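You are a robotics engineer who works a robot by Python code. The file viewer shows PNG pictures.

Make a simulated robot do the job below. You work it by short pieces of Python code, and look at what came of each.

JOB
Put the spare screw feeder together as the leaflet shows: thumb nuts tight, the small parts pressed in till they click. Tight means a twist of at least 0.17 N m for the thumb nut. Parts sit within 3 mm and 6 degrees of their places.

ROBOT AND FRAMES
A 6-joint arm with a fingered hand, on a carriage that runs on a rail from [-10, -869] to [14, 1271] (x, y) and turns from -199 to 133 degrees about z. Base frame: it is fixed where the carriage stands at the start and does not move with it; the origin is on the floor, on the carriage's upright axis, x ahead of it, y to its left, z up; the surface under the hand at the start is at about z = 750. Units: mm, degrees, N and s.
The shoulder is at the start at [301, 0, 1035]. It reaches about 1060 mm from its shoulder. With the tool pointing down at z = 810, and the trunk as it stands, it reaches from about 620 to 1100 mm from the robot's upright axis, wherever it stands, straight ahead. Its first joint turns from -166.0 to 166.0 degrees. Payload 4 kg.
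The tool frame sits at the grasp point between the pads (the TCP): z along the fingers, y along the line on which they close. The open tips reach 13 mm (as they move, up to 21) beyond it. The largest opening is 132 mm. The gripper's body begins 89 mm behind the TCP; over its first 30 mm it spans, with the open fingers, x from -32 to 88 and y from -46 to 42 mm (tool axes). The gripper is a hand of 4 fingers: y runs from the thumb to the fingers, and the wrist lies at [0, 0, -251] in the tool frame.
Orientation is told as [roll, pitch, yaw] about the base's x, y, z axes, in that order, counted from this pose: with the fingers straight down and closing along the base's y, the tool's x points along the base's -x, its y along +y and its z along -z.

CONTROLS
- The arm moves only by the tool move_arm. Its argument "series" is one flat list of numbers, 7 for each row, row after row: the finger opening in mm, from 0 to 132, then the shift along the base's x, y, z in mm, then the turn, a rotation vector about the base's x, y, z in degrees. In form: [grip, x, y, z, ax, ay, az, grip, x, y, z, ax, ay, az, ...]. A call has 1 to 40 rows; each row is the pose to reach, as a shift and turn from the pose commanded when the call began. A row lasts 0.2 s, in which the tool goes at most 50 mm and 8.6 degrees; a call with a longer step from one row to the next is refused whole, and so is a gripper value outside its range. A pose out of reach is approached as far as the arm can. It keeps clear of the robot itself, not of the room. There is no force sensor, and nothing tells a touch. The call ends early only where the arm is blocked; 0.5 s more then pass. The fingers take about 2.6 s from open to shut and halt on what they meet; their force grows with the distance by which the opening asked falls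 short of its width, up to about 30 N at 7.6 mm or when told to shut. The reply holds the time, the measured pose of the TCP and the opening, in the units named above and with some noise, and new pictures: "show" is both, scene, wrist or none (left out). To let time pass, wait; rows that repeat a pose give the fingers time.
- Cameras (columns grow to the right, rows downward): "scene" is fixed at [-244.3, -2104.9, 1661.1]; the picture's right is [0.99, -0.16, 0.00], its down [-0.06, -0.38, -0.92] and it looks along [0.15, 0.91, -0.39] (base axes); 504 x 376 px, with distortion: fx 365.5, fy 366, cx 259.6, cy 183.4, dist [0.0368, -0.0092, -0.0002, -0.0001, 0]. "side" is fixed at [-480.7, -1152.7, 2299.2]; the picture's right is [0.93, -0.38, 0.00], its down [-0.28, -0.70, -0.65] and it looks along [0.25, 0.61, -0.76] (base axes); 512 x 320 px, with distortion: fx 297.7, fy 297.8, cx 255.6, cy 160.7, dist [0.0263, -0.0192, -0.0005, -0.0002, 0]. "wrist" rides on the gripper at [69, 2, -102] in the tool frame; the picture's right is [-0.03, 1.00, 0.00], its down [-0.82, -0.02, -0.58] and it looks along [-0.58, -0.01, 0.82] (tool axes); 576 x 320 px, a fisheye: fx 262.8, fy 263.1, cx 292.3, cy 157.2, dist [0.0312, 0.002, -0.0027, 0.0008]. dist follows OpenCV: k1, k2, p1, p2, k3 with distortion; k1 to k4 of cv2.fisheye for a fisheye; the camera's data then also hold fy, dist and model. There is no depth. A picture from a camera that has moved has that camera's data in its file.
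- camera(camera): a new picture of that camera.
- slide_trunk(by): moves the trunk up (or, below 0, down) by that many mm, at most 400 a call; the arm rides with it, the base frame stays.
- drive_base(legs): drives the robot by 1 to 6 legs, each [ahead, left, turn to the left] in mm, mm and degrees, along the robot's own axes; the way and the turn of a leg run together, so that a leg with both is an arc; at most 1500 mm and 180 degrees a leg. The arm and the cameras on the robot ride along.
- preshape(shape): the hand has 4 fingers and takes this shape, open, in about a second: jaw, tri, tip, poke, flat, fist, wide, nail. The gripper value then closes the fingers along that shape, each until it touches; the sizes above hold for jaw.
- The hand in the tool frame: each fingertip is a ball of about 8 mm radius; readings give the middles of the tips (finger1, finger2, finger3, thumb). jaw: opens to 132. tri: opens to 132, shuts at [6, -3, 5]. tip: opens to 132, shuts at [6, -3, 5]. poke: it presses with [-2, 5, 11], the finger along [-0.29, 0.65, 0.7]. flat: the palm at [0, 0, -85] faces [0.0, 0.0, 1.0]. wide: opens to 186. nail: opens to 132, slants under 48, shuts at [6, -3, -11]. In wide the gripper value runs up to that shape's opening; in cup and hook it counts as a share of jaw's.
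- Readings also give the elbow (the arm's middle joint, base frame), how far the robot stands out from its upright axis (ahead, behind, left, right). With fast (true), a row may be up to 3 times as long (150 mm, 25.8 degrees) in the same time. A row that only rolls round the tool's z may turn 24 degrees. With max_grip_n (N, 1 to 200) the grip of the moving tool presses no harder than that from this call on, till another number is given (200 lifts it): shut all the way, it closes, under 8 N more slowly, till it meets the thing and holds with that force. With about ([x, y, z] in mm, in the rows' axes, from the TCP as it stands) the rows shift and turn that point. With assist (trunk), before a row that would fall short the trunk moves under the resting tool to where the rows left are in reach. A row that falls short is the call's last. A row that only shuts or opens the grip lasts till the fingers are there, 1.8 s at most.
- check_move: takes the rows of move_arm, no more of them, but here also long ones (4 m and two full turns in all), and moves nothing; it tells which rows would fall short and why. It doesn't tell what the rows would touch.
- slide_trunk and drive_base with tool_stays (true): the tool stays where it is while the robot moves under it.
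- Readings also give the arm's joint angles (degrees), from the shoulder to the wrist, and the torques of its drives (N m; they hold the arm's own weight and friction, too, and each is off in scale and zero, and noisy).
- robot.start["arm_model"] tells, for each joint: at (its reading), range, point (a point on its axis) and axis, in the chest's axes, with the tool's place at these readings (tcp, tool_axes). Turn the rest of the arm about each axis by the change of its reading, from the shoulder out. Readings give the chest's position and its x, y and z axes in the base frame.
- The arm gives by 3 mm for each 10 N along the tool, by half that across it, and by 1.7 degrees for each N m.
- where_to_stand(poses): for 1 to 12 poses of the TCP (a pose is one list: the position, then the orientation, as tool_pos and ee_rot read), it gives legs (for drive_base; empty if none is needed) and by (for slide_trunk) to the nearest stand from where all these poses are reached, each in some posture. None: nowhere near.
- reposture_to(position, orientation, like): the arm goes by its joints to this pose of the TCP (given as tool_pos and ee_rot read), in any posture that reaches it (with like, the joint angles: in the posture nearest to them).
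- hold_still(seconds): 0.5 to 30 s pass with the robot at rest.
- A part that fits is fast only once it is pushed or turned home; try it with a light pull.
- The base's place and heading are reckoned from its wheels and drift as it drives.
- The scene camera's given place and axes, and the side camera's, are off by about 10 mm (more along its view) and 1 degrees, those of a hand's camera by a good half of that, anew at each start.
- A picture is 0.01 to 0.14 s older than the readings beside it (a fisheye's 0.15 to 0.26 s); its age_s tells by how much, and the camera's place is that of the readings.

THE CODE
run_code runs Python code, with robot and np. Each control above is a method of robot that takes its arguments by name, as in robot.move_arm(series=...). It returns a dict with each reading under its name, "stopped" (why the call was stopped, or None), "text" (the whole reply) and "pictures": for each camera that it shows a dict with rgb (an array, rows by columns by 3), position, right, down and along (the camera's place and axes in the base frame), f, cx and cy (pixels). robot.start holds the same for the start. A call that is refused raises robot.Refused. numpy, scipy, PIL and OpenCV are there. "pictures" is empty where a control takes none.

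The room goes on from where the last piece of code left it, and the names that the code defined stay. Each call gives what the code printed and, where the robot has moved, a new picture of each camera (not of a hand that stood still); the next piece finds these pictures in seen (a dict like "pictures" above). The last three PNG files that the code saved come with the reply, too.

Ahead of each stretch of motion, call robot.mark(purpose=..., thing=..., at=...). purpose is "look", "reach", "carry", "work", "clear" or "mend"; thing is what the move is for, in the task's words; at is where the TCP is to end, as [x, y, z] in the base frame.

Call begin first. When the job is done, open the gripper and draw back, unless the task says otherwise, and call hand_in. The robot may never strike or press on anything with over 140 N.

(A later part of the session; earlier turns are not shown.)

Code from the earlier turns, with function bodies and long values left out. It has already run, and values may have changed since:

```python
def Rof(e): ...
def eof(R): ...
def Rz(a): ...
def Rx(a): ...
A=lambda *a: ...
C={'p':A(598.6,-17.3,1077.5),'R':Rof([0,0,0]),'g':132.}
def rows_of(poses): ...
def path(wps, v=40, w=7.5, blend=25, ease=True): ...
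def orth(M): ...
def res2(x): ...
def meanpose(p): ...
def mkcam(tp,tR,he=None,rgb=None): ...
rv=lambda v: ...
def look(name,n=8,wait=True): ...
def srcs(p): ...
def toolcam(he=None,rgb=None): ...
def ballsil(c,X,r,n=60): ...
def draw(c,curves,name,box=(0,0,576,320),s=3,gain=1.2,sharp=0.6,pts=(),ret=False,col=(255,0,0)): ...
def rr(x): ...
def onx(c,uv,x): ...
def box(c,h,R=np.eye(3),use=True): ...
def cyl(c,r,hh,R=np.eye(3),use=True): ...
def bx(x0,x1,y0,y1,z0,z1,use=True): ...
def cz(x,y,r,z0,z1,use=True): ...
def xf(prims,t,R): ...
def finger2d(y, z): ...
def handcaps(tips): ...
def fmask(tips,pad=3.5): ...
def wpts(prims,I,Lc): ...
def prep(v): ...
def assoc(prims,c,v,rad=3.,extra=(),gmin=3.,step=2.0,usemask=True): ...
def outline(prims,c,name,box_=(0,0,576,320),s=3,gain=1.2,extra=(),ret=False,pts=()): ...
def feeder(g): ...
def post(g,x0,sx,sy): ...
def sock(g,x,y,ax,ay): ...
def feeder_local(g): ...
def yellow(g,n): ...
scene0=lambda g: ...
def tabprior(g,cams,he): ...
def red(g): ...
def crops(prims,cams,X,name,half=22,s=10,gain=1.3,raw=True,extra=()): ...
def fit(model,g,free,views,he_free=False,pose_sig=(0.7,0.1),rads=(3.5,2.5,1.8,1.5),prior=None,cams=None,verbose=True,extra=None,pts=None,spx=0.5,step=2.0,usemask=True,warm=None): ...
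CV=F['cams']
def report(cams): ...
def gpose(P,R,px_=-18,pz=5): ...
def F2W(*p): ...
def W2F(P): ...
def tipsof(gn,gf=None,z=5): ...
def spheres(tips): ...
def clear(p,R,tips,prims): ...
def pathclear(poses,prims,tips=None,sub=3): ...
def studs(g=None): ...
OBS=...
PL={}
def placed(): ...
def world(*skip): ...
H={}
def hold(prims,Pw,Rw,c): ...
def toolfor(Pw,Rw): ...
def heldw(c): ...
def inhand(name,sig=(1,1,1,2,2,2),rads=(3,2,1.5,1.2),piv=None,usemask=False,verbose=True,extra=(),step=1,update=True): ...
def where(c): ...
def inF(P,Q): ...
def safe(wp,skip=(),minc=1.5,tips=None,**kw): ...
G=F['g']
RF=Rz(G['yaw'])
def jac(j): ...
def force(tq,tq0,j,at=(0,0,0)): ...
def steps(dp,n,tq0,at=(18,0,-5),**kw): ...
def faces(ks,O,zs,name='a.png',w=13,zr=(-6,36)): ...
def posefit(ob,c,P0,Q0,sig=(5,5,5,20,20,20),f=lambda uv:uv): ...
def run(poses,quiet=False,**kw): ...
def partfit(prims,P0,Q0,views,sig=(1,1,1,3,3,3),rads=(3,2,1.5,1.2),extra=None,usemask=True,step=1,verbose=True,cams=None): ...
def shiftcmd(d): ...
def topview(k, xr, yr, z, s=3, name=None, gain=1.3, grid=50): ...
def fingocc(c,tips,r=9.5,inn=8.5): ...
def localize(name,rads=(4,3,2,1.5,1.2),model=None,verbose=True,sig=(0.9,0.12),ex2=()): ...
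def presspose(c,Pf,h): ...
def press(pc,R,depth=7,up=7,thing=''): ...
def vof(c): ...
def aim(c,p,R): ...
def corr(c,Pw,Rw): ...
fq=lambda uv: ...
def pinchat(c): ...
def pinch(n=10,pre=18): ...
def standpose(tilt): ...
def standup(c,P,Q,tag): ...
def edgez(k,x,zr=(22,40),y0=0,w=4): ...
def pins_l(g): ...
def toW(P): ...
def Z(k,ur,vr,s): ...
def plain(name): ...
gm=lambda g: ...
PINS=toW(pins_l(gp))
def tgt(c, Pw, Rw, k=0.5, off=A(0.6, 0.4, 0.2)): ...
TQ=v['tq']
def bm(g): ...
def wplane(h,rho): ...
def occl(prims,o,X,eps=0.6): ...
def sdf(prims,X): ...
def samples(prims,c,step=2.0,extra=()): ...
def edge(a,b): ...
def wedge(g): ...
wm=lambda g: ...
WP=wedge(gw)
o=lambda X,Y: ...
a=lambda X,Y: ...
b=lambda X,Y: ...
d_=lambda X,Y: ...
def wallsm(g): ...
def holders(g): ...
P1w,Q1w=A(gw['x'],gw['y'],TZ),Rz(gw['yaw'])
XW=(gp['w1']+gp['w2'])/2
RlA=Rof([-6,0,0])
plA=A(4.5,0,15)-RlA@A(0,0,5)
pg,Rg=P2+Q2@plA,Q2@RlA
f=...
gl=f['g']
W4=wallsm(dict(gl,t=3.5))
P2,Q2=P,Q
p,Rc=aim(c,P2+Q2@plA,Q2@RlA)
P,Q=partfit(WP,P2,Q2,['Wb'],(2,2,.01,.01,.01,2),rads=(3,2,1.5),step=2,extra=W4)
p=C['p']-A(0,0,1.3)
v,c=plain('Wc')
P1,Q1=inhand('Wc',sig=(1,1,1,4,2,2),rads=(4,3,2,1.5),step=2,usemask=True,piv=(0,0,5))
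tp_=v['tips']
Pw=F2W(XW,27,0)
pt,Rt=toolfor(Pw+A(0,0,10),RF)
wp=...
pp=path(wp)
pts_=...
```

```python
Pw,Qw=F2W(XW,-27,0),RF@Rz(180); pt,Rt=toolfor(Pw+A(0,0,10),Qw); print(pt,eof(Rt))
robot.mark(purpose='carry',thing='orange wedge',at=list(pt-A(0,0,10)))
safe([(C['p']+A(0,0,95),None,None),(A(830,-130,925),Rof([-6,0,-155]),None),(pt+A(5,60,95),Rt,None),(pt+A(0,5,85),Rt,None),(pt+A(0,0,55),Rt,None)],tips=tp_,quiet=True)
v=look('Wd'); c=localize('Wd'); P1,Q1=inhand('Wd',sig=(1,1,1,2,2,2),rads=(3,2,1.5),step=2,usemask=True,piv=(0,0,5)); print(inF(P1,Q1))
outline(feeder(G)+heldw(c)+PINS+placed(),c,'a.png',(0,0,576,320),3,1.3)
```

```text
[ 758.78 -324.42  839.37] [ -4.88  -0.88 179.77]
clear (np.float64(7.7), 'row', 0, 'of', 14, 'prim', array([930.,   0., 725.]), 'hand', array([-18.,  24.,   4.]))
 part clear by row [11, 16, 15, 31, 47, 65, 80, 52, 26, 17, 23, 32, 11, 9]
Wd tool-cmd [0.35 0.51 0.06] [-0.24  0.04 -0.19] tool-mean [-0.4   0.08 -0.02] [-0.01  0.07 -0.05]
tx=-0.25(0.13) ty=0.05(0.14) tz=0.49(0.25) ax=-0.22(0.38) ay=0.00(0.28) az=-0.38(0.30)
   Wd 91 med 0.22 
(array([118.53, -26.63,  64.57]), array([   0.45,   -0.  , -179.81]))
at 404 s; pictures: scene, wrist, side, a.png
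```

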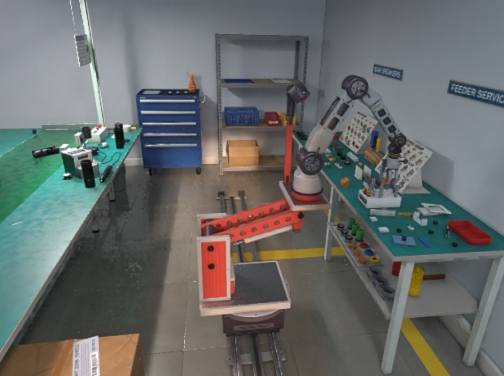

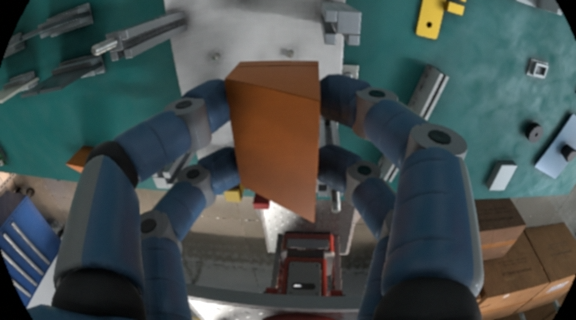

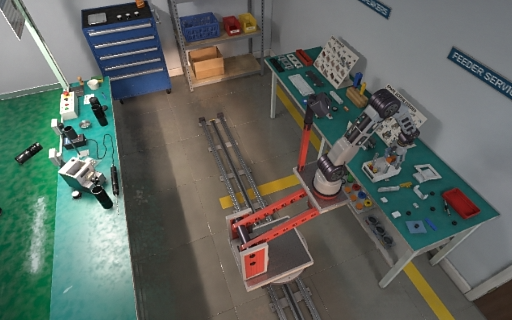

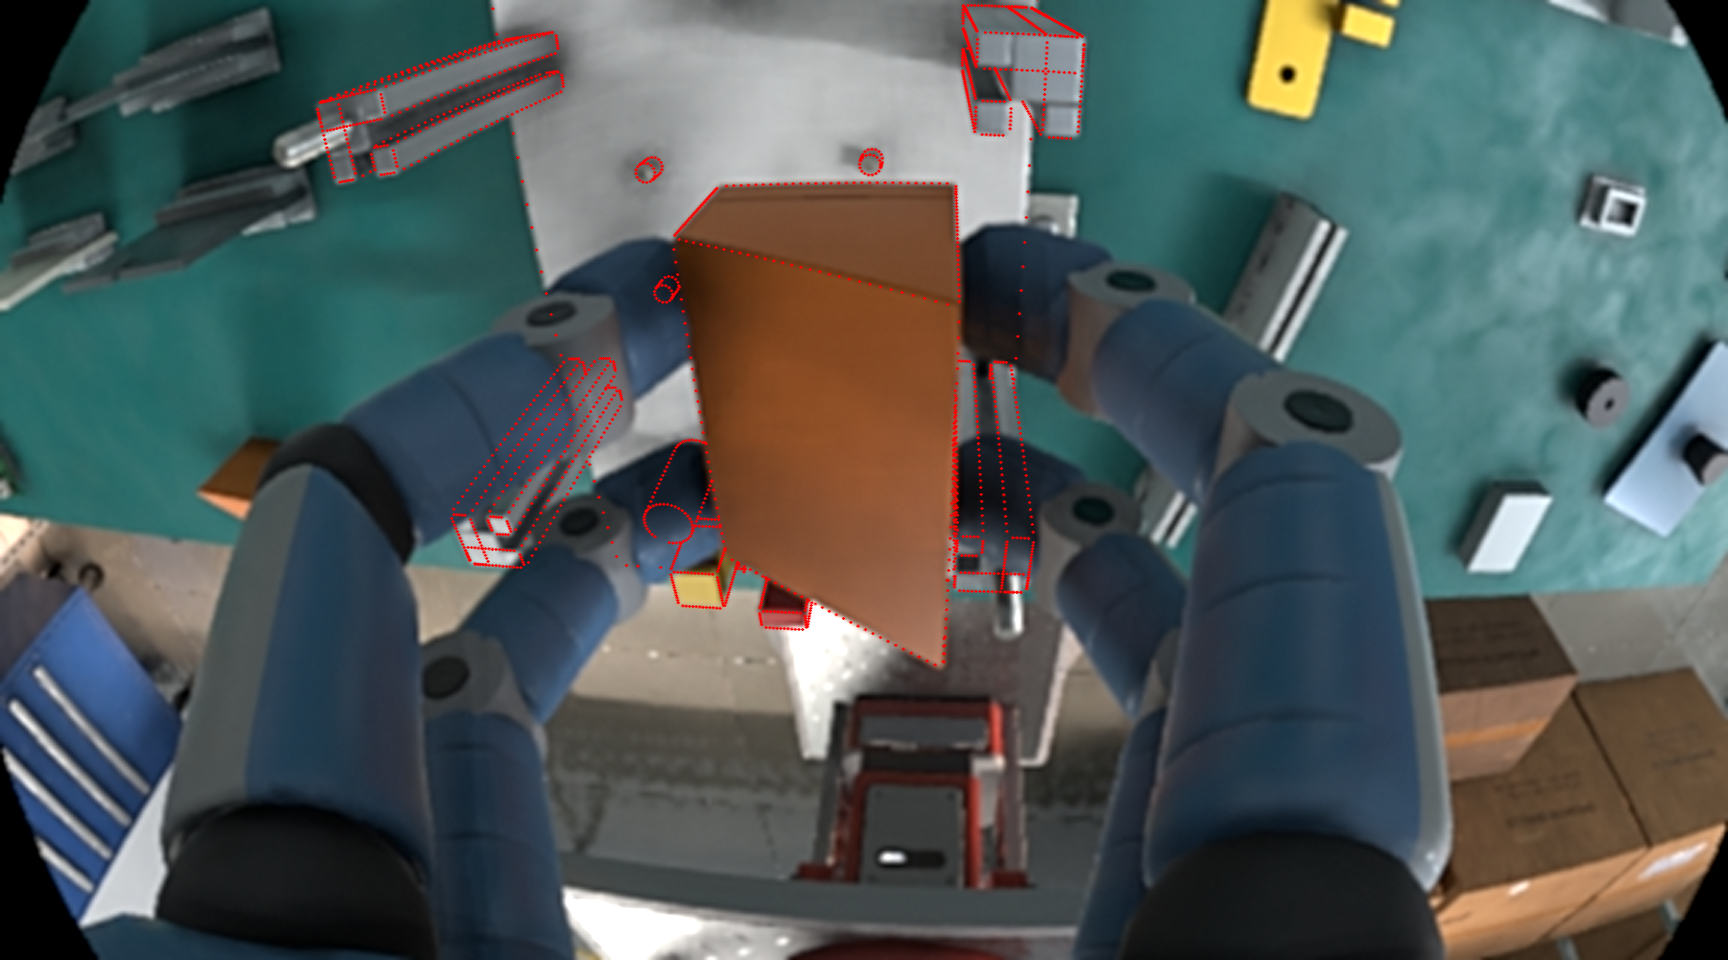

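```python
def meas(name,sig,piv=(0,0,5),update=True,step=2,usemask=True,extra=(),rads=(2.5,2,1.5)):
    v=look(name); c=localize(name); P1,Q1=inhand(name,sig=sig,rads=rads,step=step,usemask=usemask,piv=piv,update=update,extra=extra); f=inF(P1,Q1)
    print('  part in F',f, 'force',force(v['tq'],TQ,v['j'],(0,0,-20))); return v,c,f
def down(e,z0,zs,k=.7):
    d=RF@A(e[0]*k,e[1]*k,0); p=C['p']+d; return run([(p+A(0,0,z-z0),C['R'],C['g']) for z in zs],quiet=True)
TQ=v['tq']; p,Rc=tgt(c,Pw+A(0,0,9),Qw,off=A(.4,.4,.2))
safe([(p,Rc,None)],tips=tp_,quiet=True,v=25)
v,c,f=meas('We',(.5,.5,.5,1,1,1)); TQ=v['tq']
e=A(XW,-27)-f[0][:2]
if abs(e).max()<1.8:
    down(e,f[0][2],(7.5,5,2.8)); v,c,f=meas('Wf',(.5,.5,.5,1,1,1),update=False)
outline(feeder(G)+heldw(c)+PINS+placed(),c,'a.png',(130,0,430,260),4,1.3)
```

```text
clear (np.float64(7.5), 'row', 4, 'of', 5, 'prim', array([ 717., -357.,  845.]), 'hand', array([-18.,  39.,  -6.]))
 part clear by row [10, 10, 10, 9, 9]
We tool-cmd [0.47 0.18 0.75] [-0.25  0.04  0.01] tool-mean [-0.67  0.23 -0.05] [ 0.    0.02 -0.  ]
tx=0.01(0.16) ty=-0.12(0.13) tz=0.15(0.25) ax=0.07(0.37) ay=-0.05(0.27) az=0.15(0.29)
   We 93 med 0.22 
  part in F (array([118.52, -27.12,   9.48]), array([  -0.06,   -0.07, -179.95])) force [ 0.32  0.19 -0.93]
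Wf tool-cmd [0.06 0.78 0.29] [-0.23  0.03  0.02] tool-mean [-0.75  0.38  0.07] [ 0.02 -0.02  0.  ]
tx=-0.03(0.20) ty=0.10(0.17) tz=-0.05(0.28) ax=0.13(0.39) ay=-0.03(0.28) az=0.13(0.32)
   Wf 82 med 0.21 
  part in F (array([118.01, -26.51,   2.38]), array([ -0.21,  -0.11, 179.93])) force [0.01 0.1  0.15]
at 407 s; pictures: scene, wrist, side, a.png
```

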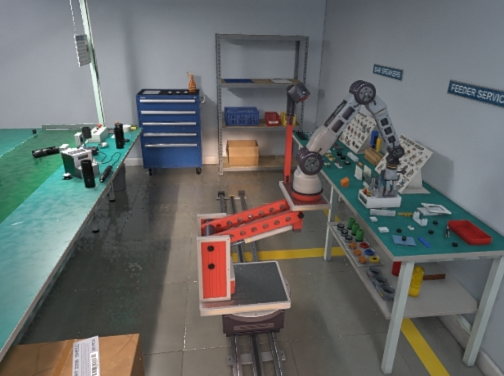

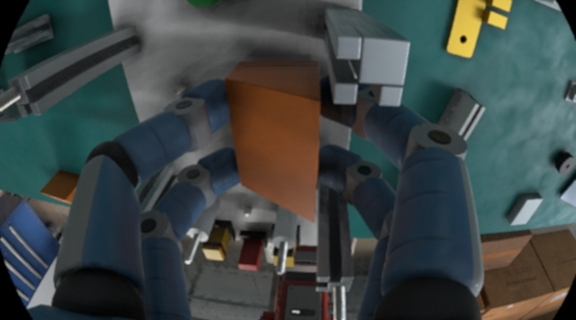

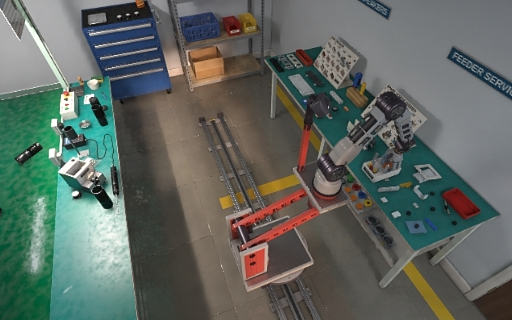

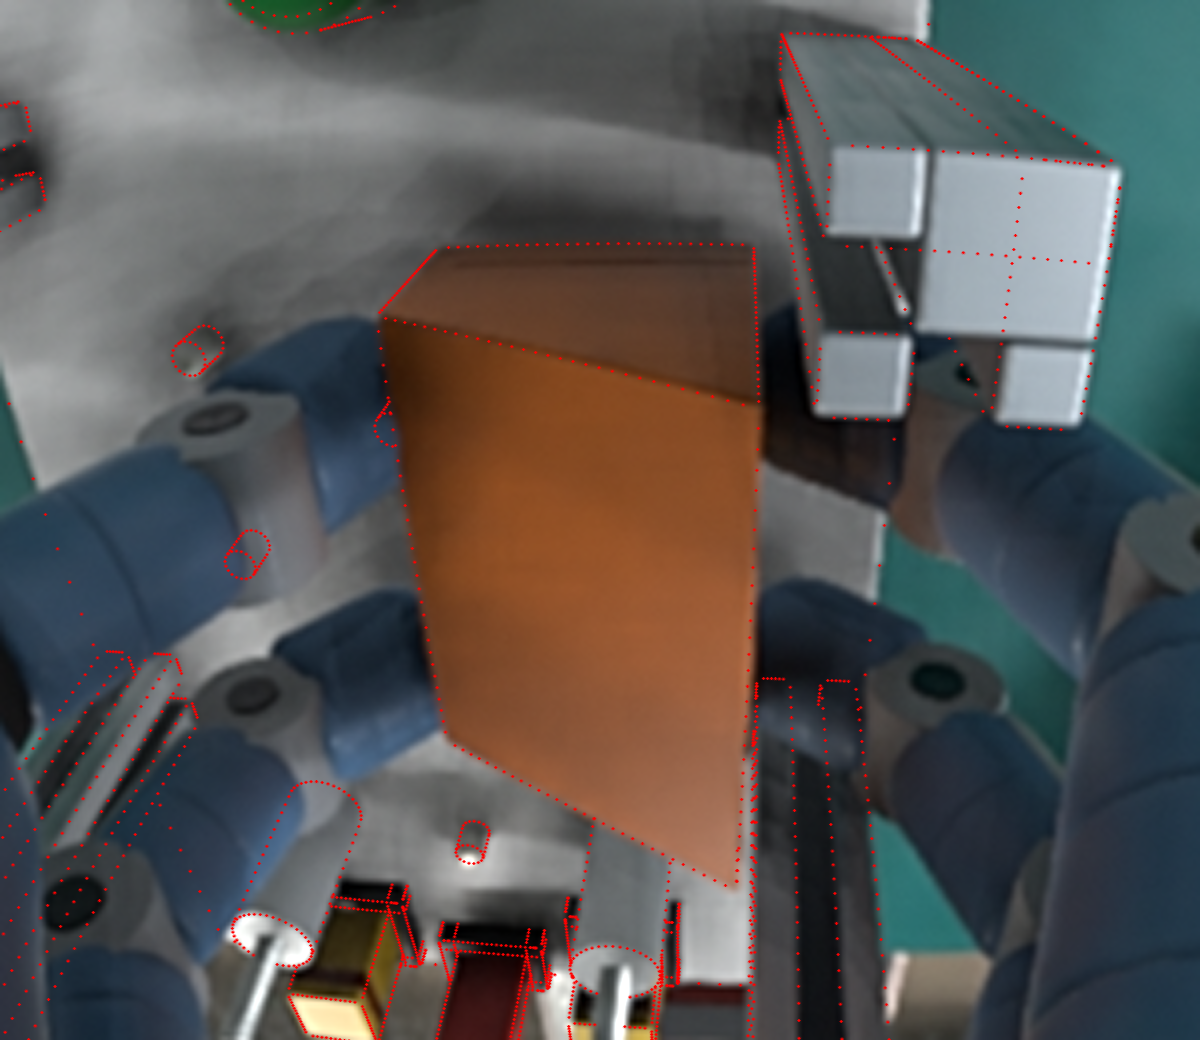

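```python
robot.mark(purpose='work',thing='orange wedge',at=list(C['p']-A(0,0,4)))
run([(C['p']+A(.2,-.3,-3.4),C['R'],C['g'])],quiet=True)
v,c,f=meas('Wg',(.5,.5,1,1,1,1),update=False)
```

```text
Wg tool-cmd [-0.17  1.08  0.57] [-0.18  0.05 -0.  ] tool-mean [-0.37  1.1  -0.2 ] [ 0.05  0.03 -0.02]
tx=0.09(0.20) ty=0.21(0.17) tz=-0.19(0.30) ax=0.00(0.39) ay=0.07(0.27) az=0.23(0.31)
   Wg 82 med 0.18 
  part in F (array([118.12, -26.67,  -0.61]), array([ -0.12,  -0.03, 179.8 ])) force [0.   0.01 0.31]
at 408 s; pictures: scene, wrist, side
```

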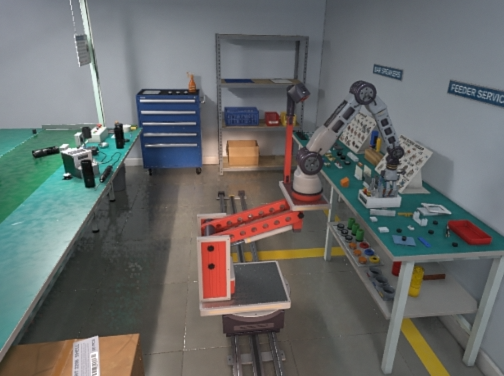

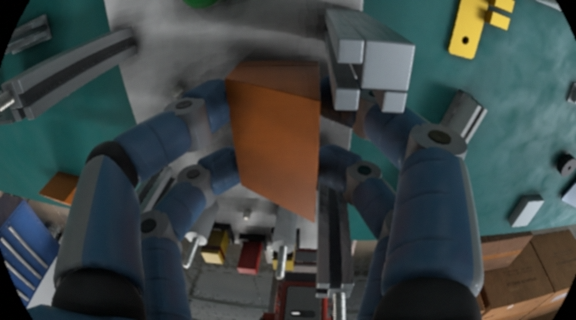

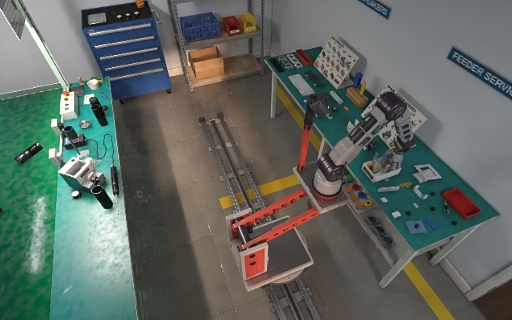

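```python
robot.mark(purpose='clear',thing='orange wedge',at=list(C['p']+A(0,0,80)))
p0=C['p']+A(0,0,-.6); run([(p0,C['R'],28),(p0,C['R'],46)],quiet=True); H.clear(); PL['wA']=xf(WP[:1],Pw,Qw)
RlB=Rof([0,-6,-90]); plB=gpose(A(0,3.8,31.7),RlB,px_=18)
pg,Rg=P1w+Q1w@plB,Q1w@RlB; print(pg,eof(Rg))
safe([(p0+A(0,0,55),None,None),(p0+A(0,4,92),None,48)],quiet=True,v=30)  if False else None
robot.mark(purpose='reach',thing='orange wedge',at=list(pg))
safe([(p0+A(0,0,60),None,None),(p0+A(0,4,100),None,48),(A(720,-200,925),Rof([-2,-3,-183]),62),(pg+A(8,-20,75),Rg,70),(pg+A(0,0,32),Rg,70)],quiet=True,blend=15)
v,c=plain('Wh')
P,Q=partfit(WP,P1w,Q1w,['Wh'],(4,4,.01,.01,.01,5),rads=(8,6,4,3,2,1.5),step=2); print(P,eof(Q@np.diag([-1,1,-1.])))
outline(xf(WP,P,Q)+feeder(G)+placed(),c,'a.png',(0,0,576,320),3,1.3)
```

```text
[623.   -23.33 788.65] [  0.  -6. 173.]
clear (np.float64(3.9), 'row', 1, 'of', 14, 'prim', array([ 762., -325.,  833.]), 'hand', array([18., 31.,  5.]))
tx=0.15(0.07) ty=-1.46(0.10) tz=-0.00(0.01) ax=-0.00(0.01) ay=0.00(0.01) az=-0.10(0.22)
   Wh 172 med 0.25 
[636.62 -26.44 750.1 ] [ -0.   -0.  -97.1]
at 413 s; pictures: scene, wrist, side, a.png
```

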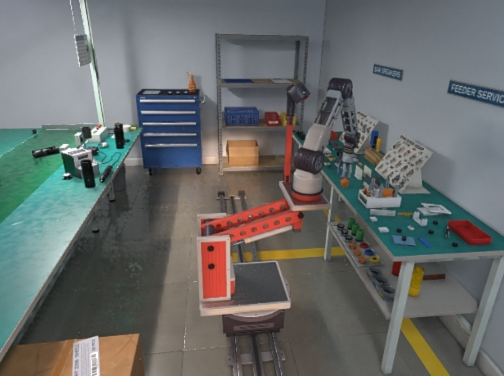

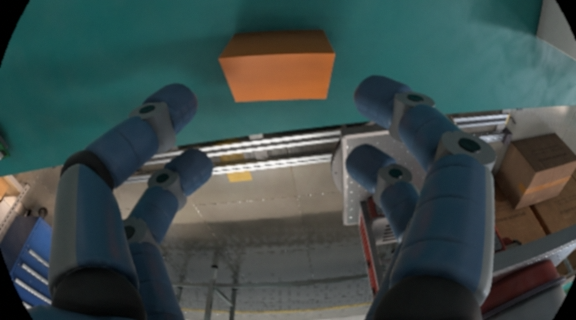

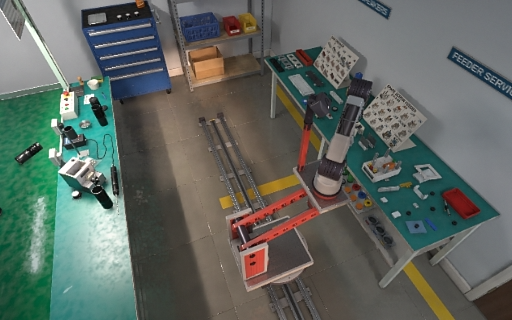

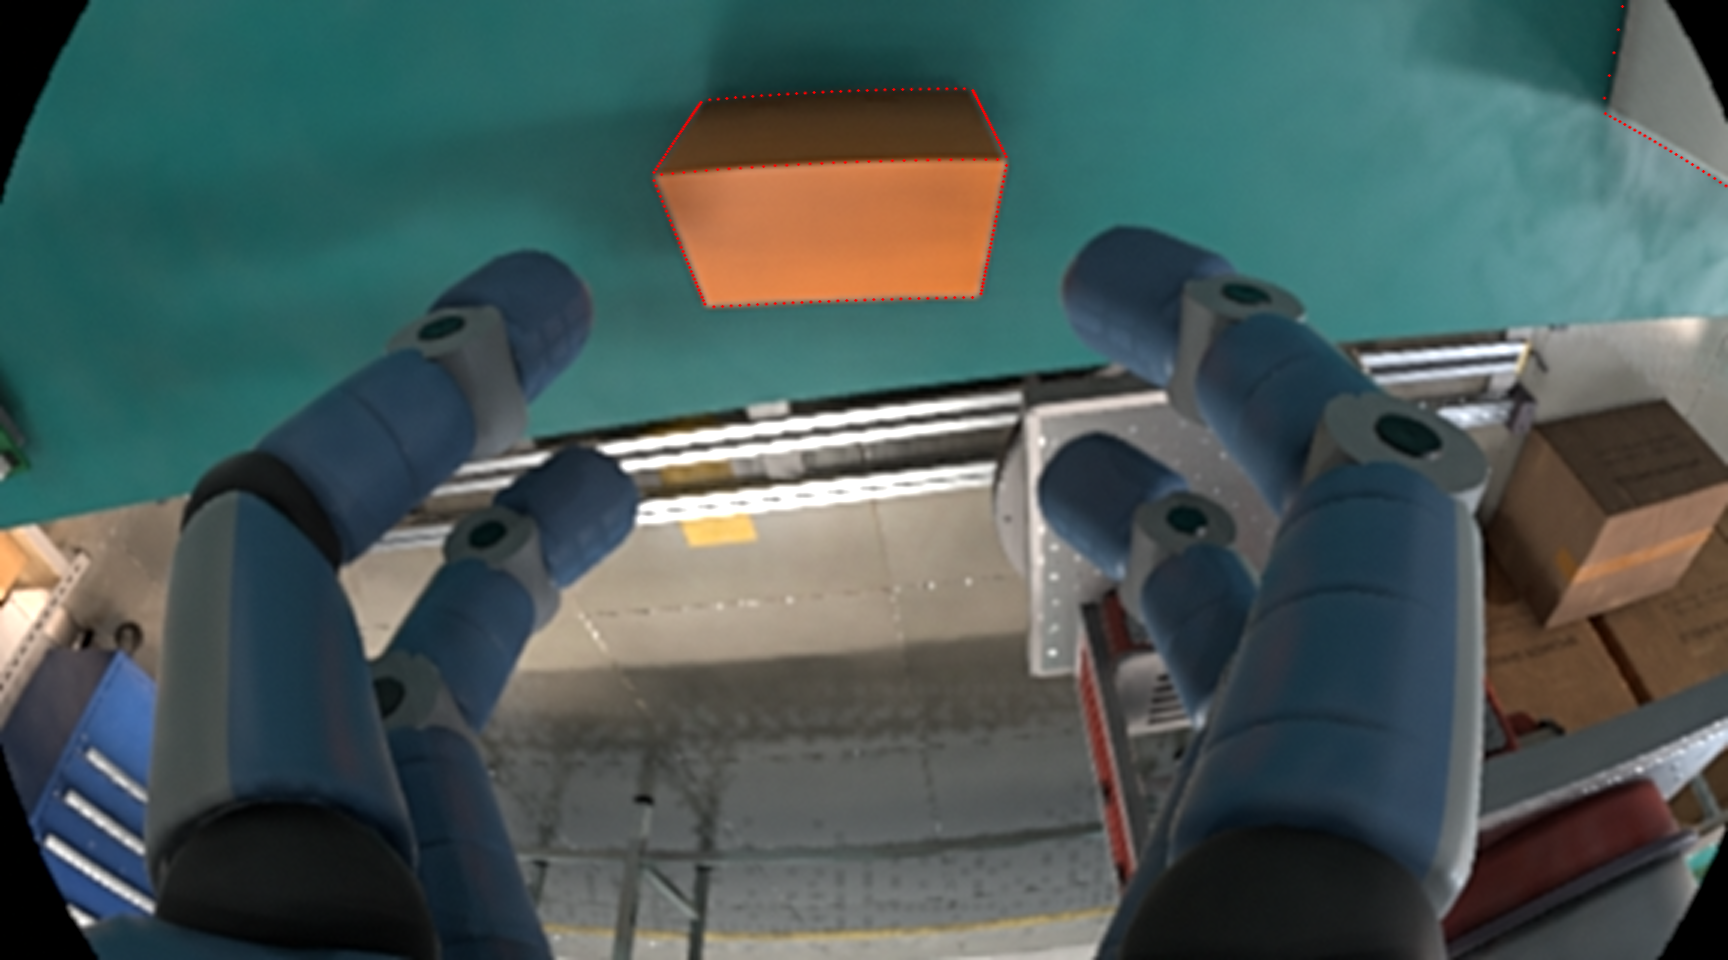

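```python
P1w,Q1w=P,Q; OBS['w1']=xf(WP[:1],P,Q)
p,Rc=aim(c,P+Q@plB,Q@RlB)
safe([(p,Rc,66)],quiet=True,v=20)
v,c=plain('Wi')
P,Q=partfit(WP,P,Q,['Wi'],(2,2,.7,.01,.01,2),rads=(3,2,1.5),step=2); e=(c['tp']+c['tR']@A(18,0,5)-P)@Q; print(P,e,eof(Q.T@c['tR']))
d=Q@(A(0,3.8,31.5)-e)
if abs(d).max()<2.5:
    p=C['p']+(d*.8 if abs(d).max()>.9 else 0); run([(p,C['R'],60),(p,C['R'],47)],quiet=True,max_grip_n=20); OBS.pop('w1')
    v,c=plain('Wj'); hold(WP,P,Q,c); P1,Q1=inhand('Wj',sig=(1,1,1,2,3,2),rads=(4,3,2,1.5),step=2,usemask=True,piv=(18,0,5)); print(P1,eof(Q1@np.diag([-1,1,-1.])),v['tips'],v['gw'],(c['tp']+c['tR']@A(18,0,5)-P1)@Q1)
    outline(heldw(c),c,'a.png',(130,0,430,260),4,1.3)
```

```text
clear (np.float64(4.4), 'row', 3, 'of', 4, 'prim', array([637., -26., 773.]), 'hand', array([18., 41.,  5.]))
tx=-0.30(0.12) ty=-0.21(0.09) tz=-1.17(0.21) ax=-0.00(0.01) ay=0.00(0.01) az=-0.08(0.21)
   Wi 152 med 0.19 
[636.32 -26.65 748.93] [-0.39  4.23 32.52] [ -0.16  -5.93 -90.03]
tx=-0.59(0.12) ty=-1.08(0.15) tz=0.43(0.30) ax=-0.61(0.54) ay=0.04(0.16) az=-0.15(0.31)
   Wj 128 med 0.21 
[635.82 -25.84 748.57] [  0.04  -0.59 -96.96] [[18.5, 34.2, 5.0], [-18.5, 25.6, 3.4], [-18.8, -25.2, 5.3], [18.1, -35.2, 5.0]] 47.4 [ 0.5   3.52 32.12]
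at 417 s; pictures: scene, wrist, side, a.png
```

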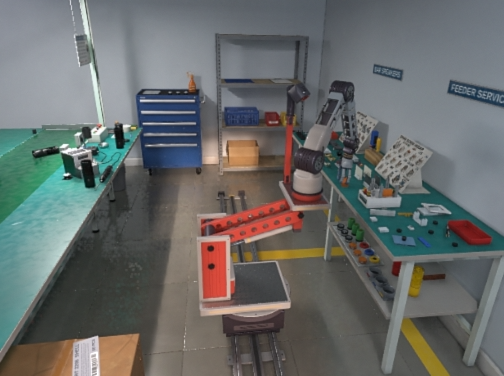

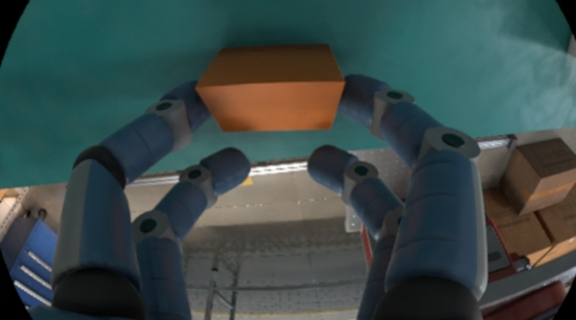

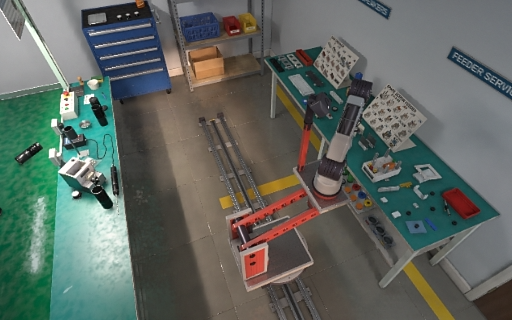

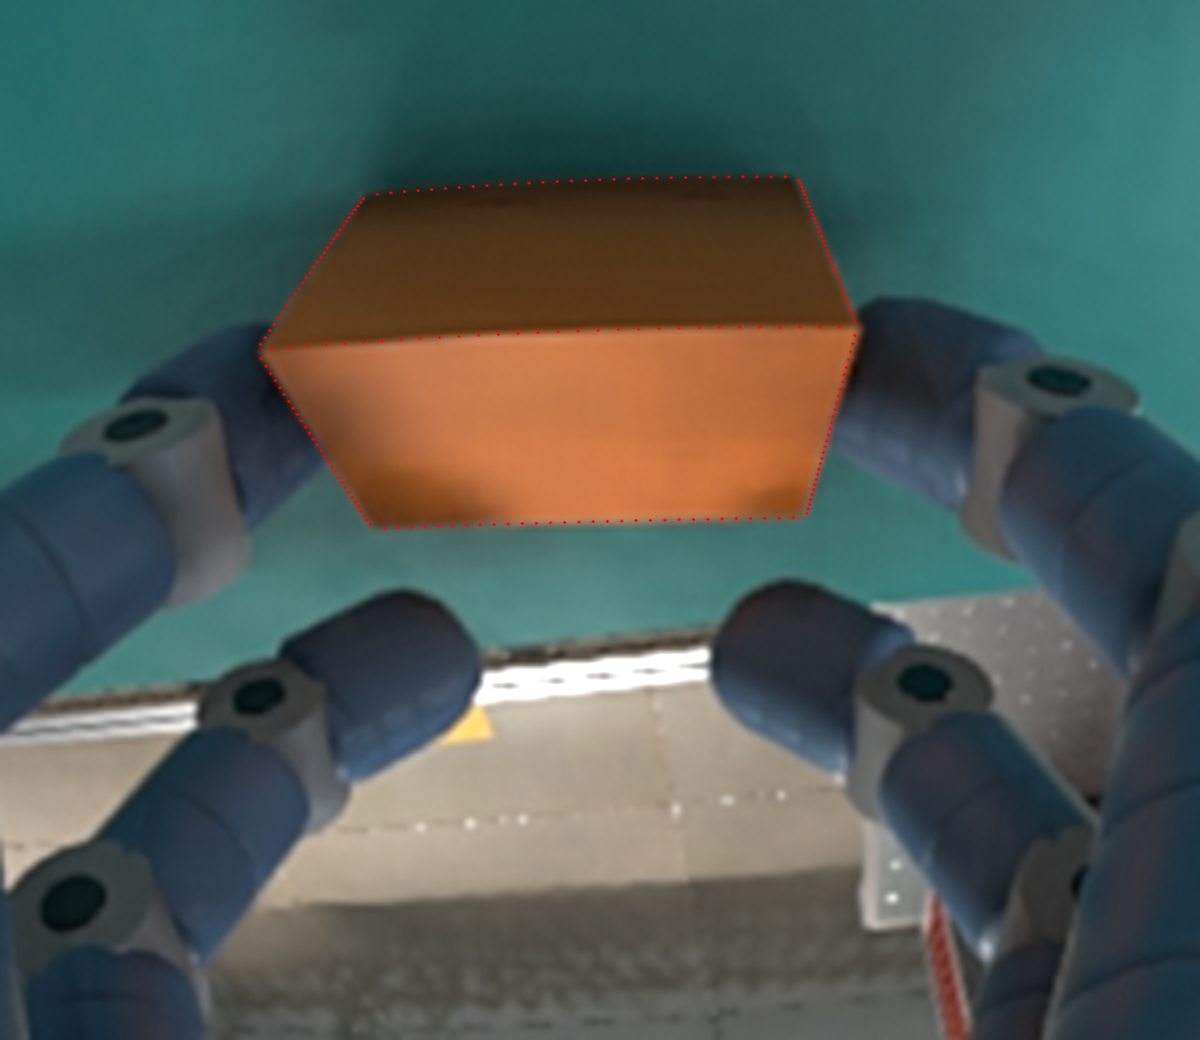

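```python
tp_=v['tips']; Pw,Qw=F2W(XW,27,0),RF; pt,Rt=toolfor(Pw+A(0,0,10),Qw); print(pt,eof(Rt))
robot.mark(purpose='carry',thing='orange wedge',at=list(pt-A(0,0,10)))
safe([(C['p']+A(0,0,45),None,None),(A(680,-130,915),Rof([0,-6,-145]),None),(pt+A(-6,45,82),Rt,None),(pt+A(0,-2,76),Rt,None),(pt+A(0,-2,28),Rt,None)],tips=tp_,quiet=True,blend=15)
v,c,f=meas('Wk',(1,1,1,2,4,2),piv=(18,0,5),rads=(4,3,2,1.5)); TQ=v['tq']
P,Q=partfit(WP,F2W(XW,-27,0),RF@Rz(180),['Wk'],(1,1,1,1,1,1),rads=(2,1.5),step=2,extra=heldw(c)+feeder(G)); print('first',inF(P,Q))
outline(feeder(G)+heldw(c)+PINS+placed()+xf(WP,P,Q),c,'a.png',(0,0,576,320),3,1.3)
p,Rc=tgt(c,Pw,Qw); print([clear(p+A(0,0,dz),Rc,t_,feeder(G)[1:]+studs()+placed())[0].round(1) for dz in(0,10,25) for t_ in(v['tips'],tipsof(63))])
```

```text
[ 763.48 -284.75  859.05] [ -0.76  -5.97 -90.97]
clear (np.float64(10.7), 'row', 18, 'of', 19, 'prim', array([ 723., -247.,  845.]), 'hand', array([ 18., -38.,   3.]))
 part clear by row [106, 110, 112, 100, 87, 79, 76, 79, 66, 54, 42, 36, 30, 24, 20, 20, 11, 10, 10]
Wk tool-cmd [ 0.49 -0.87  0.28] [ 0.03 -0.18 -0.5 ] tool-mean [-0.23 -0.46 -0.16] [ 0.    0.01 -0.07]
tx=-0.05(0.09) ty=0.38(0.13) tz=0.74(0.26) ax=0.70(0.44) ay=1.82(0.14) az=0.15(0.28)
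   Wk 122 med 0.18 
  part in F (array([119.2 ,  25.06,  37.46]), array([ 1.85,  0.5 , -0.73])) force [-0.19  0.52 -0.23]
tx=-0.07(0.45) ty=0.03(0.67) tz=-0.50(0.61) ax=-0.03(0.94) ay=0.42(0.78) az=0.53(0.84)
   Wk 29 med 0.21 
first (array([118.36, -26.97,  -0.5 ]), array([   0.03,   -0.42, -179.47]))
[np.float64(1.7), np.float64(1.6), np.float64(3.0), np.float64(3.0), np.float64(5.1), np.float64(5.1)]
at 422 s; pictures: scene, wrist, side, a.png
```

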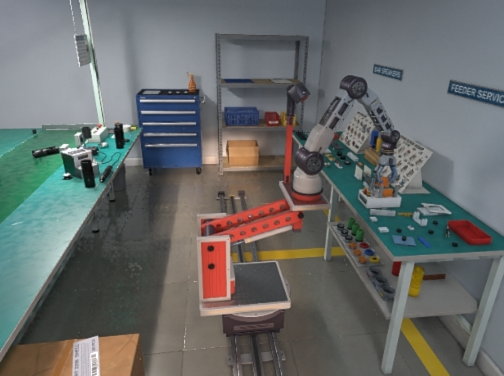

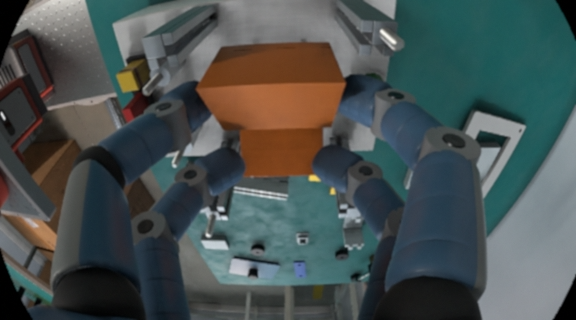

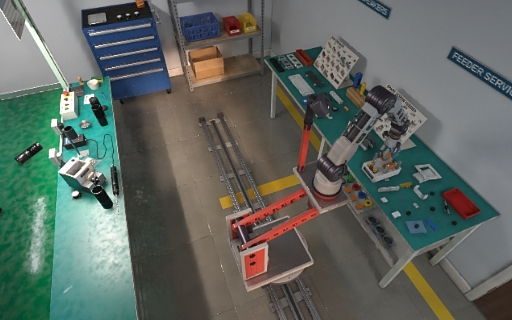

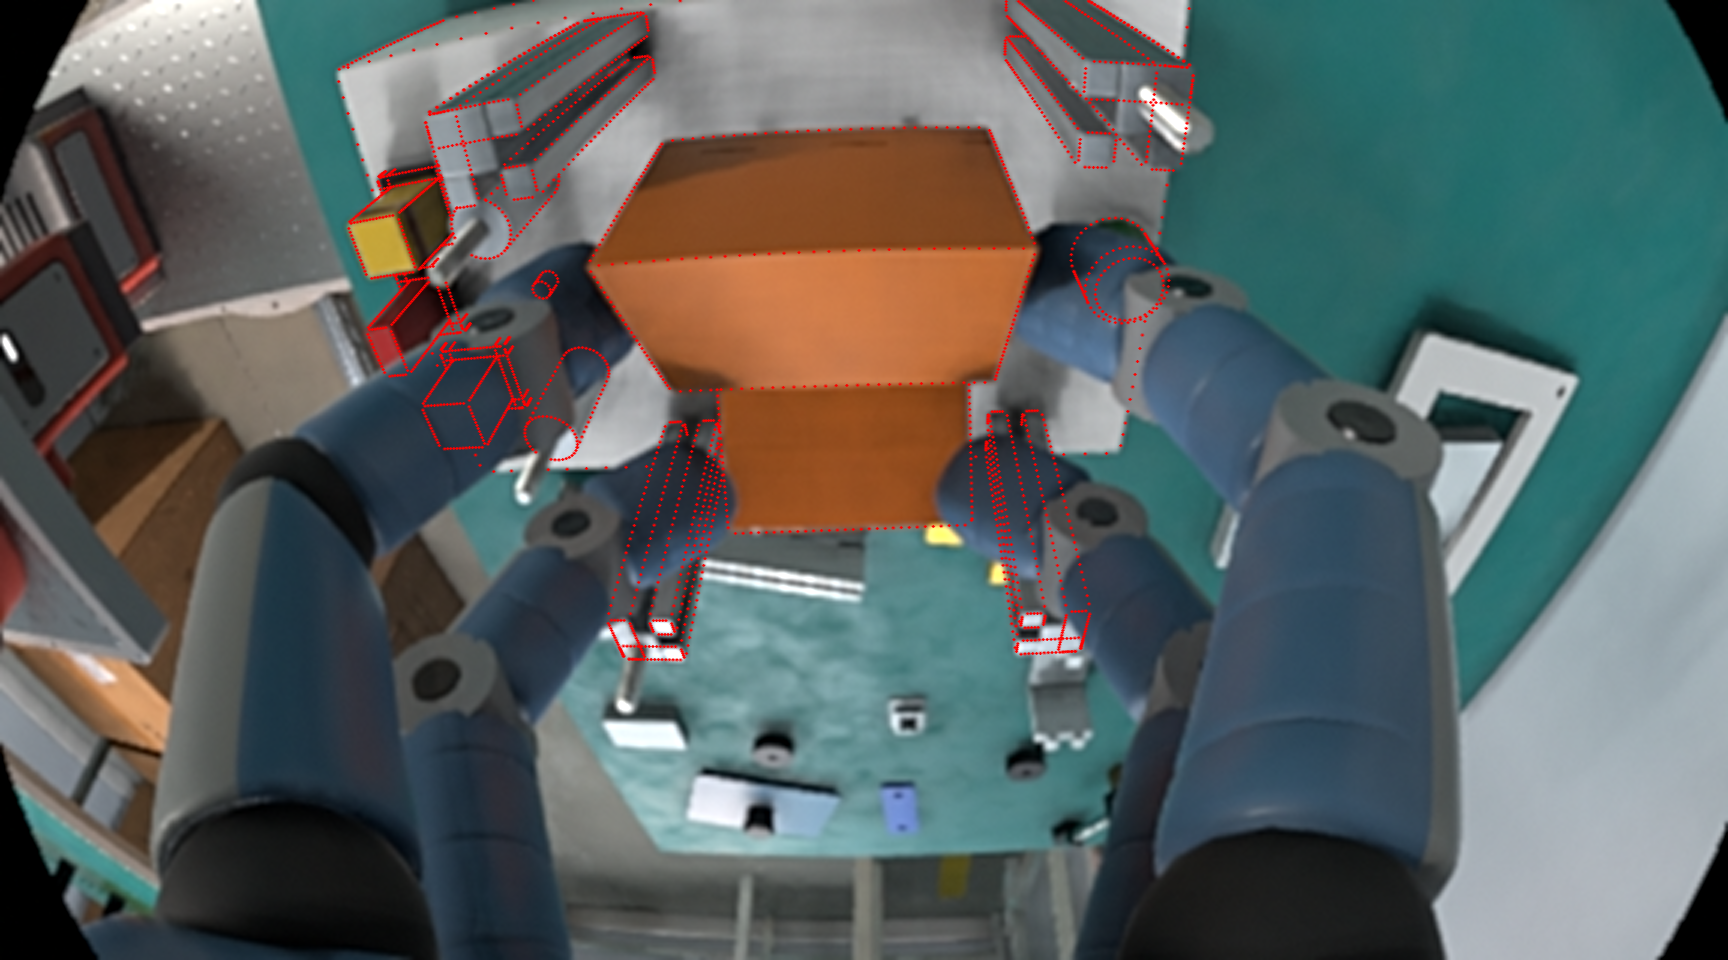

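```python
Qt=RF@Rx(1.8); p,Rc=tgt(c,Pw+A(0,0,9),Qt,off=A(.4,0,.2))
safe([(p,Rc,None)],tips=tp_,quiet=True,v=20)
v,c,f=meas('Wl',(.5,.5,.5,1,2,1),piv=(18,0,5)); TQ=v['tq']
e=A(XW,27)-f[0][:2]
if abs(e).max()<1.8:
    down(e,f[0][2],(7.5,5,2.5)); v,c,f=meas('Wm',(.5,.5,.5,1,2,1),piv=(18,0,5),update=False)
outline(feeder(G)+heldw(c)+PINS+placed(),c,'a.png',(100,0,460,260),4,1.3)
```

```text
clear (np.float64(4.7), 'row', 2, 'of', 3, 'prim', array([ 813., -243.,  845.]), 'hand', array([ 18.,  50., -26.]))
 part clear by row [10, 9, 8]
Wl tool-cmd [-0.32 -0.15  0.51] [ 0.02 -0.13 -0.56] tool-mean [-0.39 -0.74 -0.21] [-0.01  0.05 -0.09]
tx=-0.02(0.10) ty=0.11(0.13) tz=-0.10(0.24) ax=-0.20(0.43) ay=0.09(0.17) az=0.18(0.31)
   Wl 122 med 0.23 
  part in F (array([117.87,  27.31,   9.35]), array([ 1.87, -0.16, -0.22])) force [ 0.28 -0.1  -0.18]
Wm tool-cmd [-0.2  -0.08  1.1 ] [ 0.02 -0.12 -0.57] tool-mean [-0.74 -0.21  0.36] [ 0.    0.07 -0.1 ]
tx=0.01(0.10) ty=-0.04(0.14) tz=-0.05(0.24) ax=-0.05(0.49) ay=-1.05(0.17) az=-0.22(0.32)
   Wm 121 med 0.19 
  part in F (array([118.38,  26.58,   3.2 ]), array([ 0.83, -0.19,  0.  ])) force [-0.21 -0.05  0.03]
at 425 s; pictures: scene, wrist, side, a.png
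```

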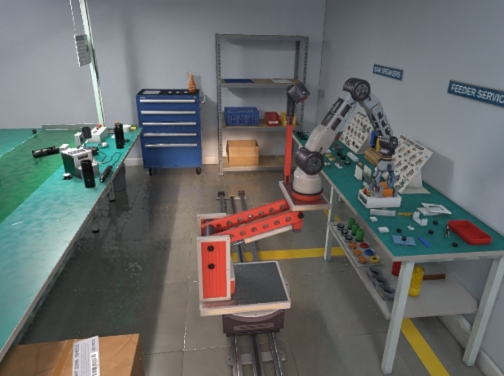

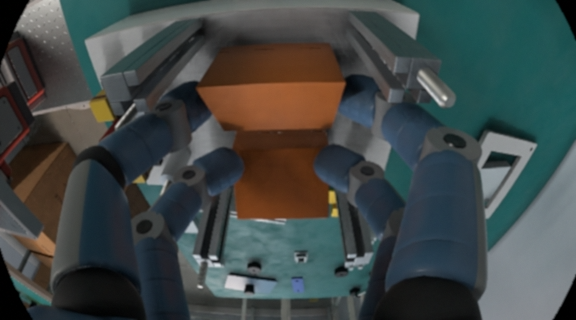

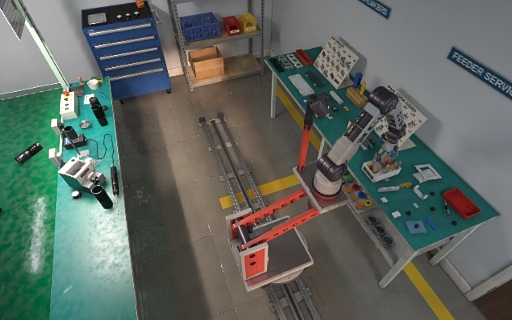

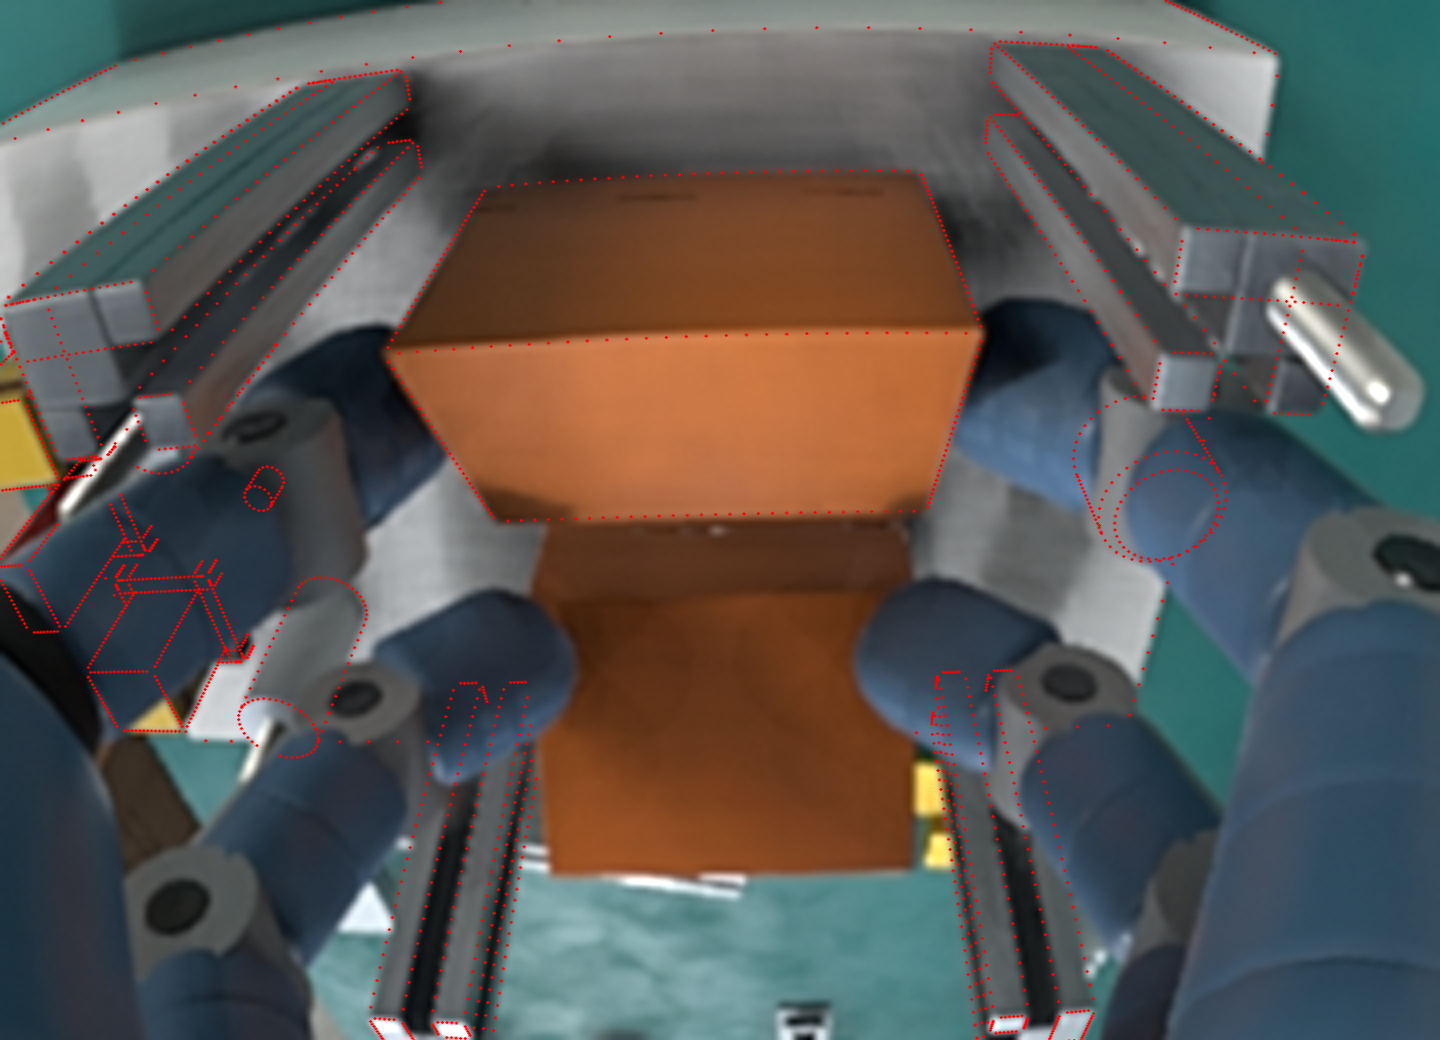

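```python
r=run([(C['p']+A(0,0,-2.2),C['R'],47),(C['p']+A(0,0,-4.2),C['R'],47)],quiet=True); print(force(r['joint torques'],TQ,r['joint angles'],(0,0,-20)))
robot.mark(purpose='clear',thing='orange wedge',at=list(C['p']+A(0,0,70)))
run([(C['p'],C['R'],64)],quiet=True); H.clear(); PL['wB']=xf(WP[:1],Pw,Qw); p0=C['p'].copy()
safe([(p0+A(0,-2,25),None,None),(p0+A(0,-5,72),None,None)],quiet=True,v=30,minc=1)
v=look('Wn'); c=localize('Wn'); PW=[]
for y,Q_ in((27,RF),(-27,RF@Rz(180))):
    P,Q=partfit(WP,F2W(XW,y,0),Q_,['Wn'],(1,1,1,1,1,1),rads=(2,1.5),step=2,extra=feeder(G)+PL['wB' if y<0 else 'wA']); print(inF(P,Q)); PW+=xf(WP,P,Q)
outline(feeder(G)+PINS+placed()+PW,c,'a.png',(0,0,576,320),3,1.3)
crops([],[CV[k] for k in['Rn','Wd','Wn','Yk']],(695,-443,765),'b.png',half=60,s=4,gain=1.2)
```

```text
[-0.46  0.34  1.43]
clear (np.float64(3.6), 'row', 0, 'of', 5, 'prim', array([ 763., -271.,  833.]), 'hand', array([18., 40.,  5.]))
Wn tool-cmd [-0.54 -0.24  0.9 ] [-0.   -0.16 -0.54] tool-mean [-0.22 -0.34  0.14] [-0.02  0.04 -0.1 ]
tx=0.15(0.25) ty=-0.79(0.25) tz=-1.68(0.43) ax=-0.18(0.28) ay=-0.11(0.47) az=-0.07(0.28)
   Wn 132 med 0.12 
(array([118.6 ,  26.21,  -1.68]), array([-0.18, -0.11, -0.07]))
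tx=0.41(0.38) ty=-0.23(0.49) tz=-0.72(0.52) ax=-0.21(0.76) ay=-0.61(0.69) az=-0.00(0.55)
   Wn 105 med 0.27 
(array([118.85, -27.22,  -0.72]), array([  0.2 ,   0.61, 180.  ]))
at 429 s; pictures: scene, wrist, side, a.png, b.png
```

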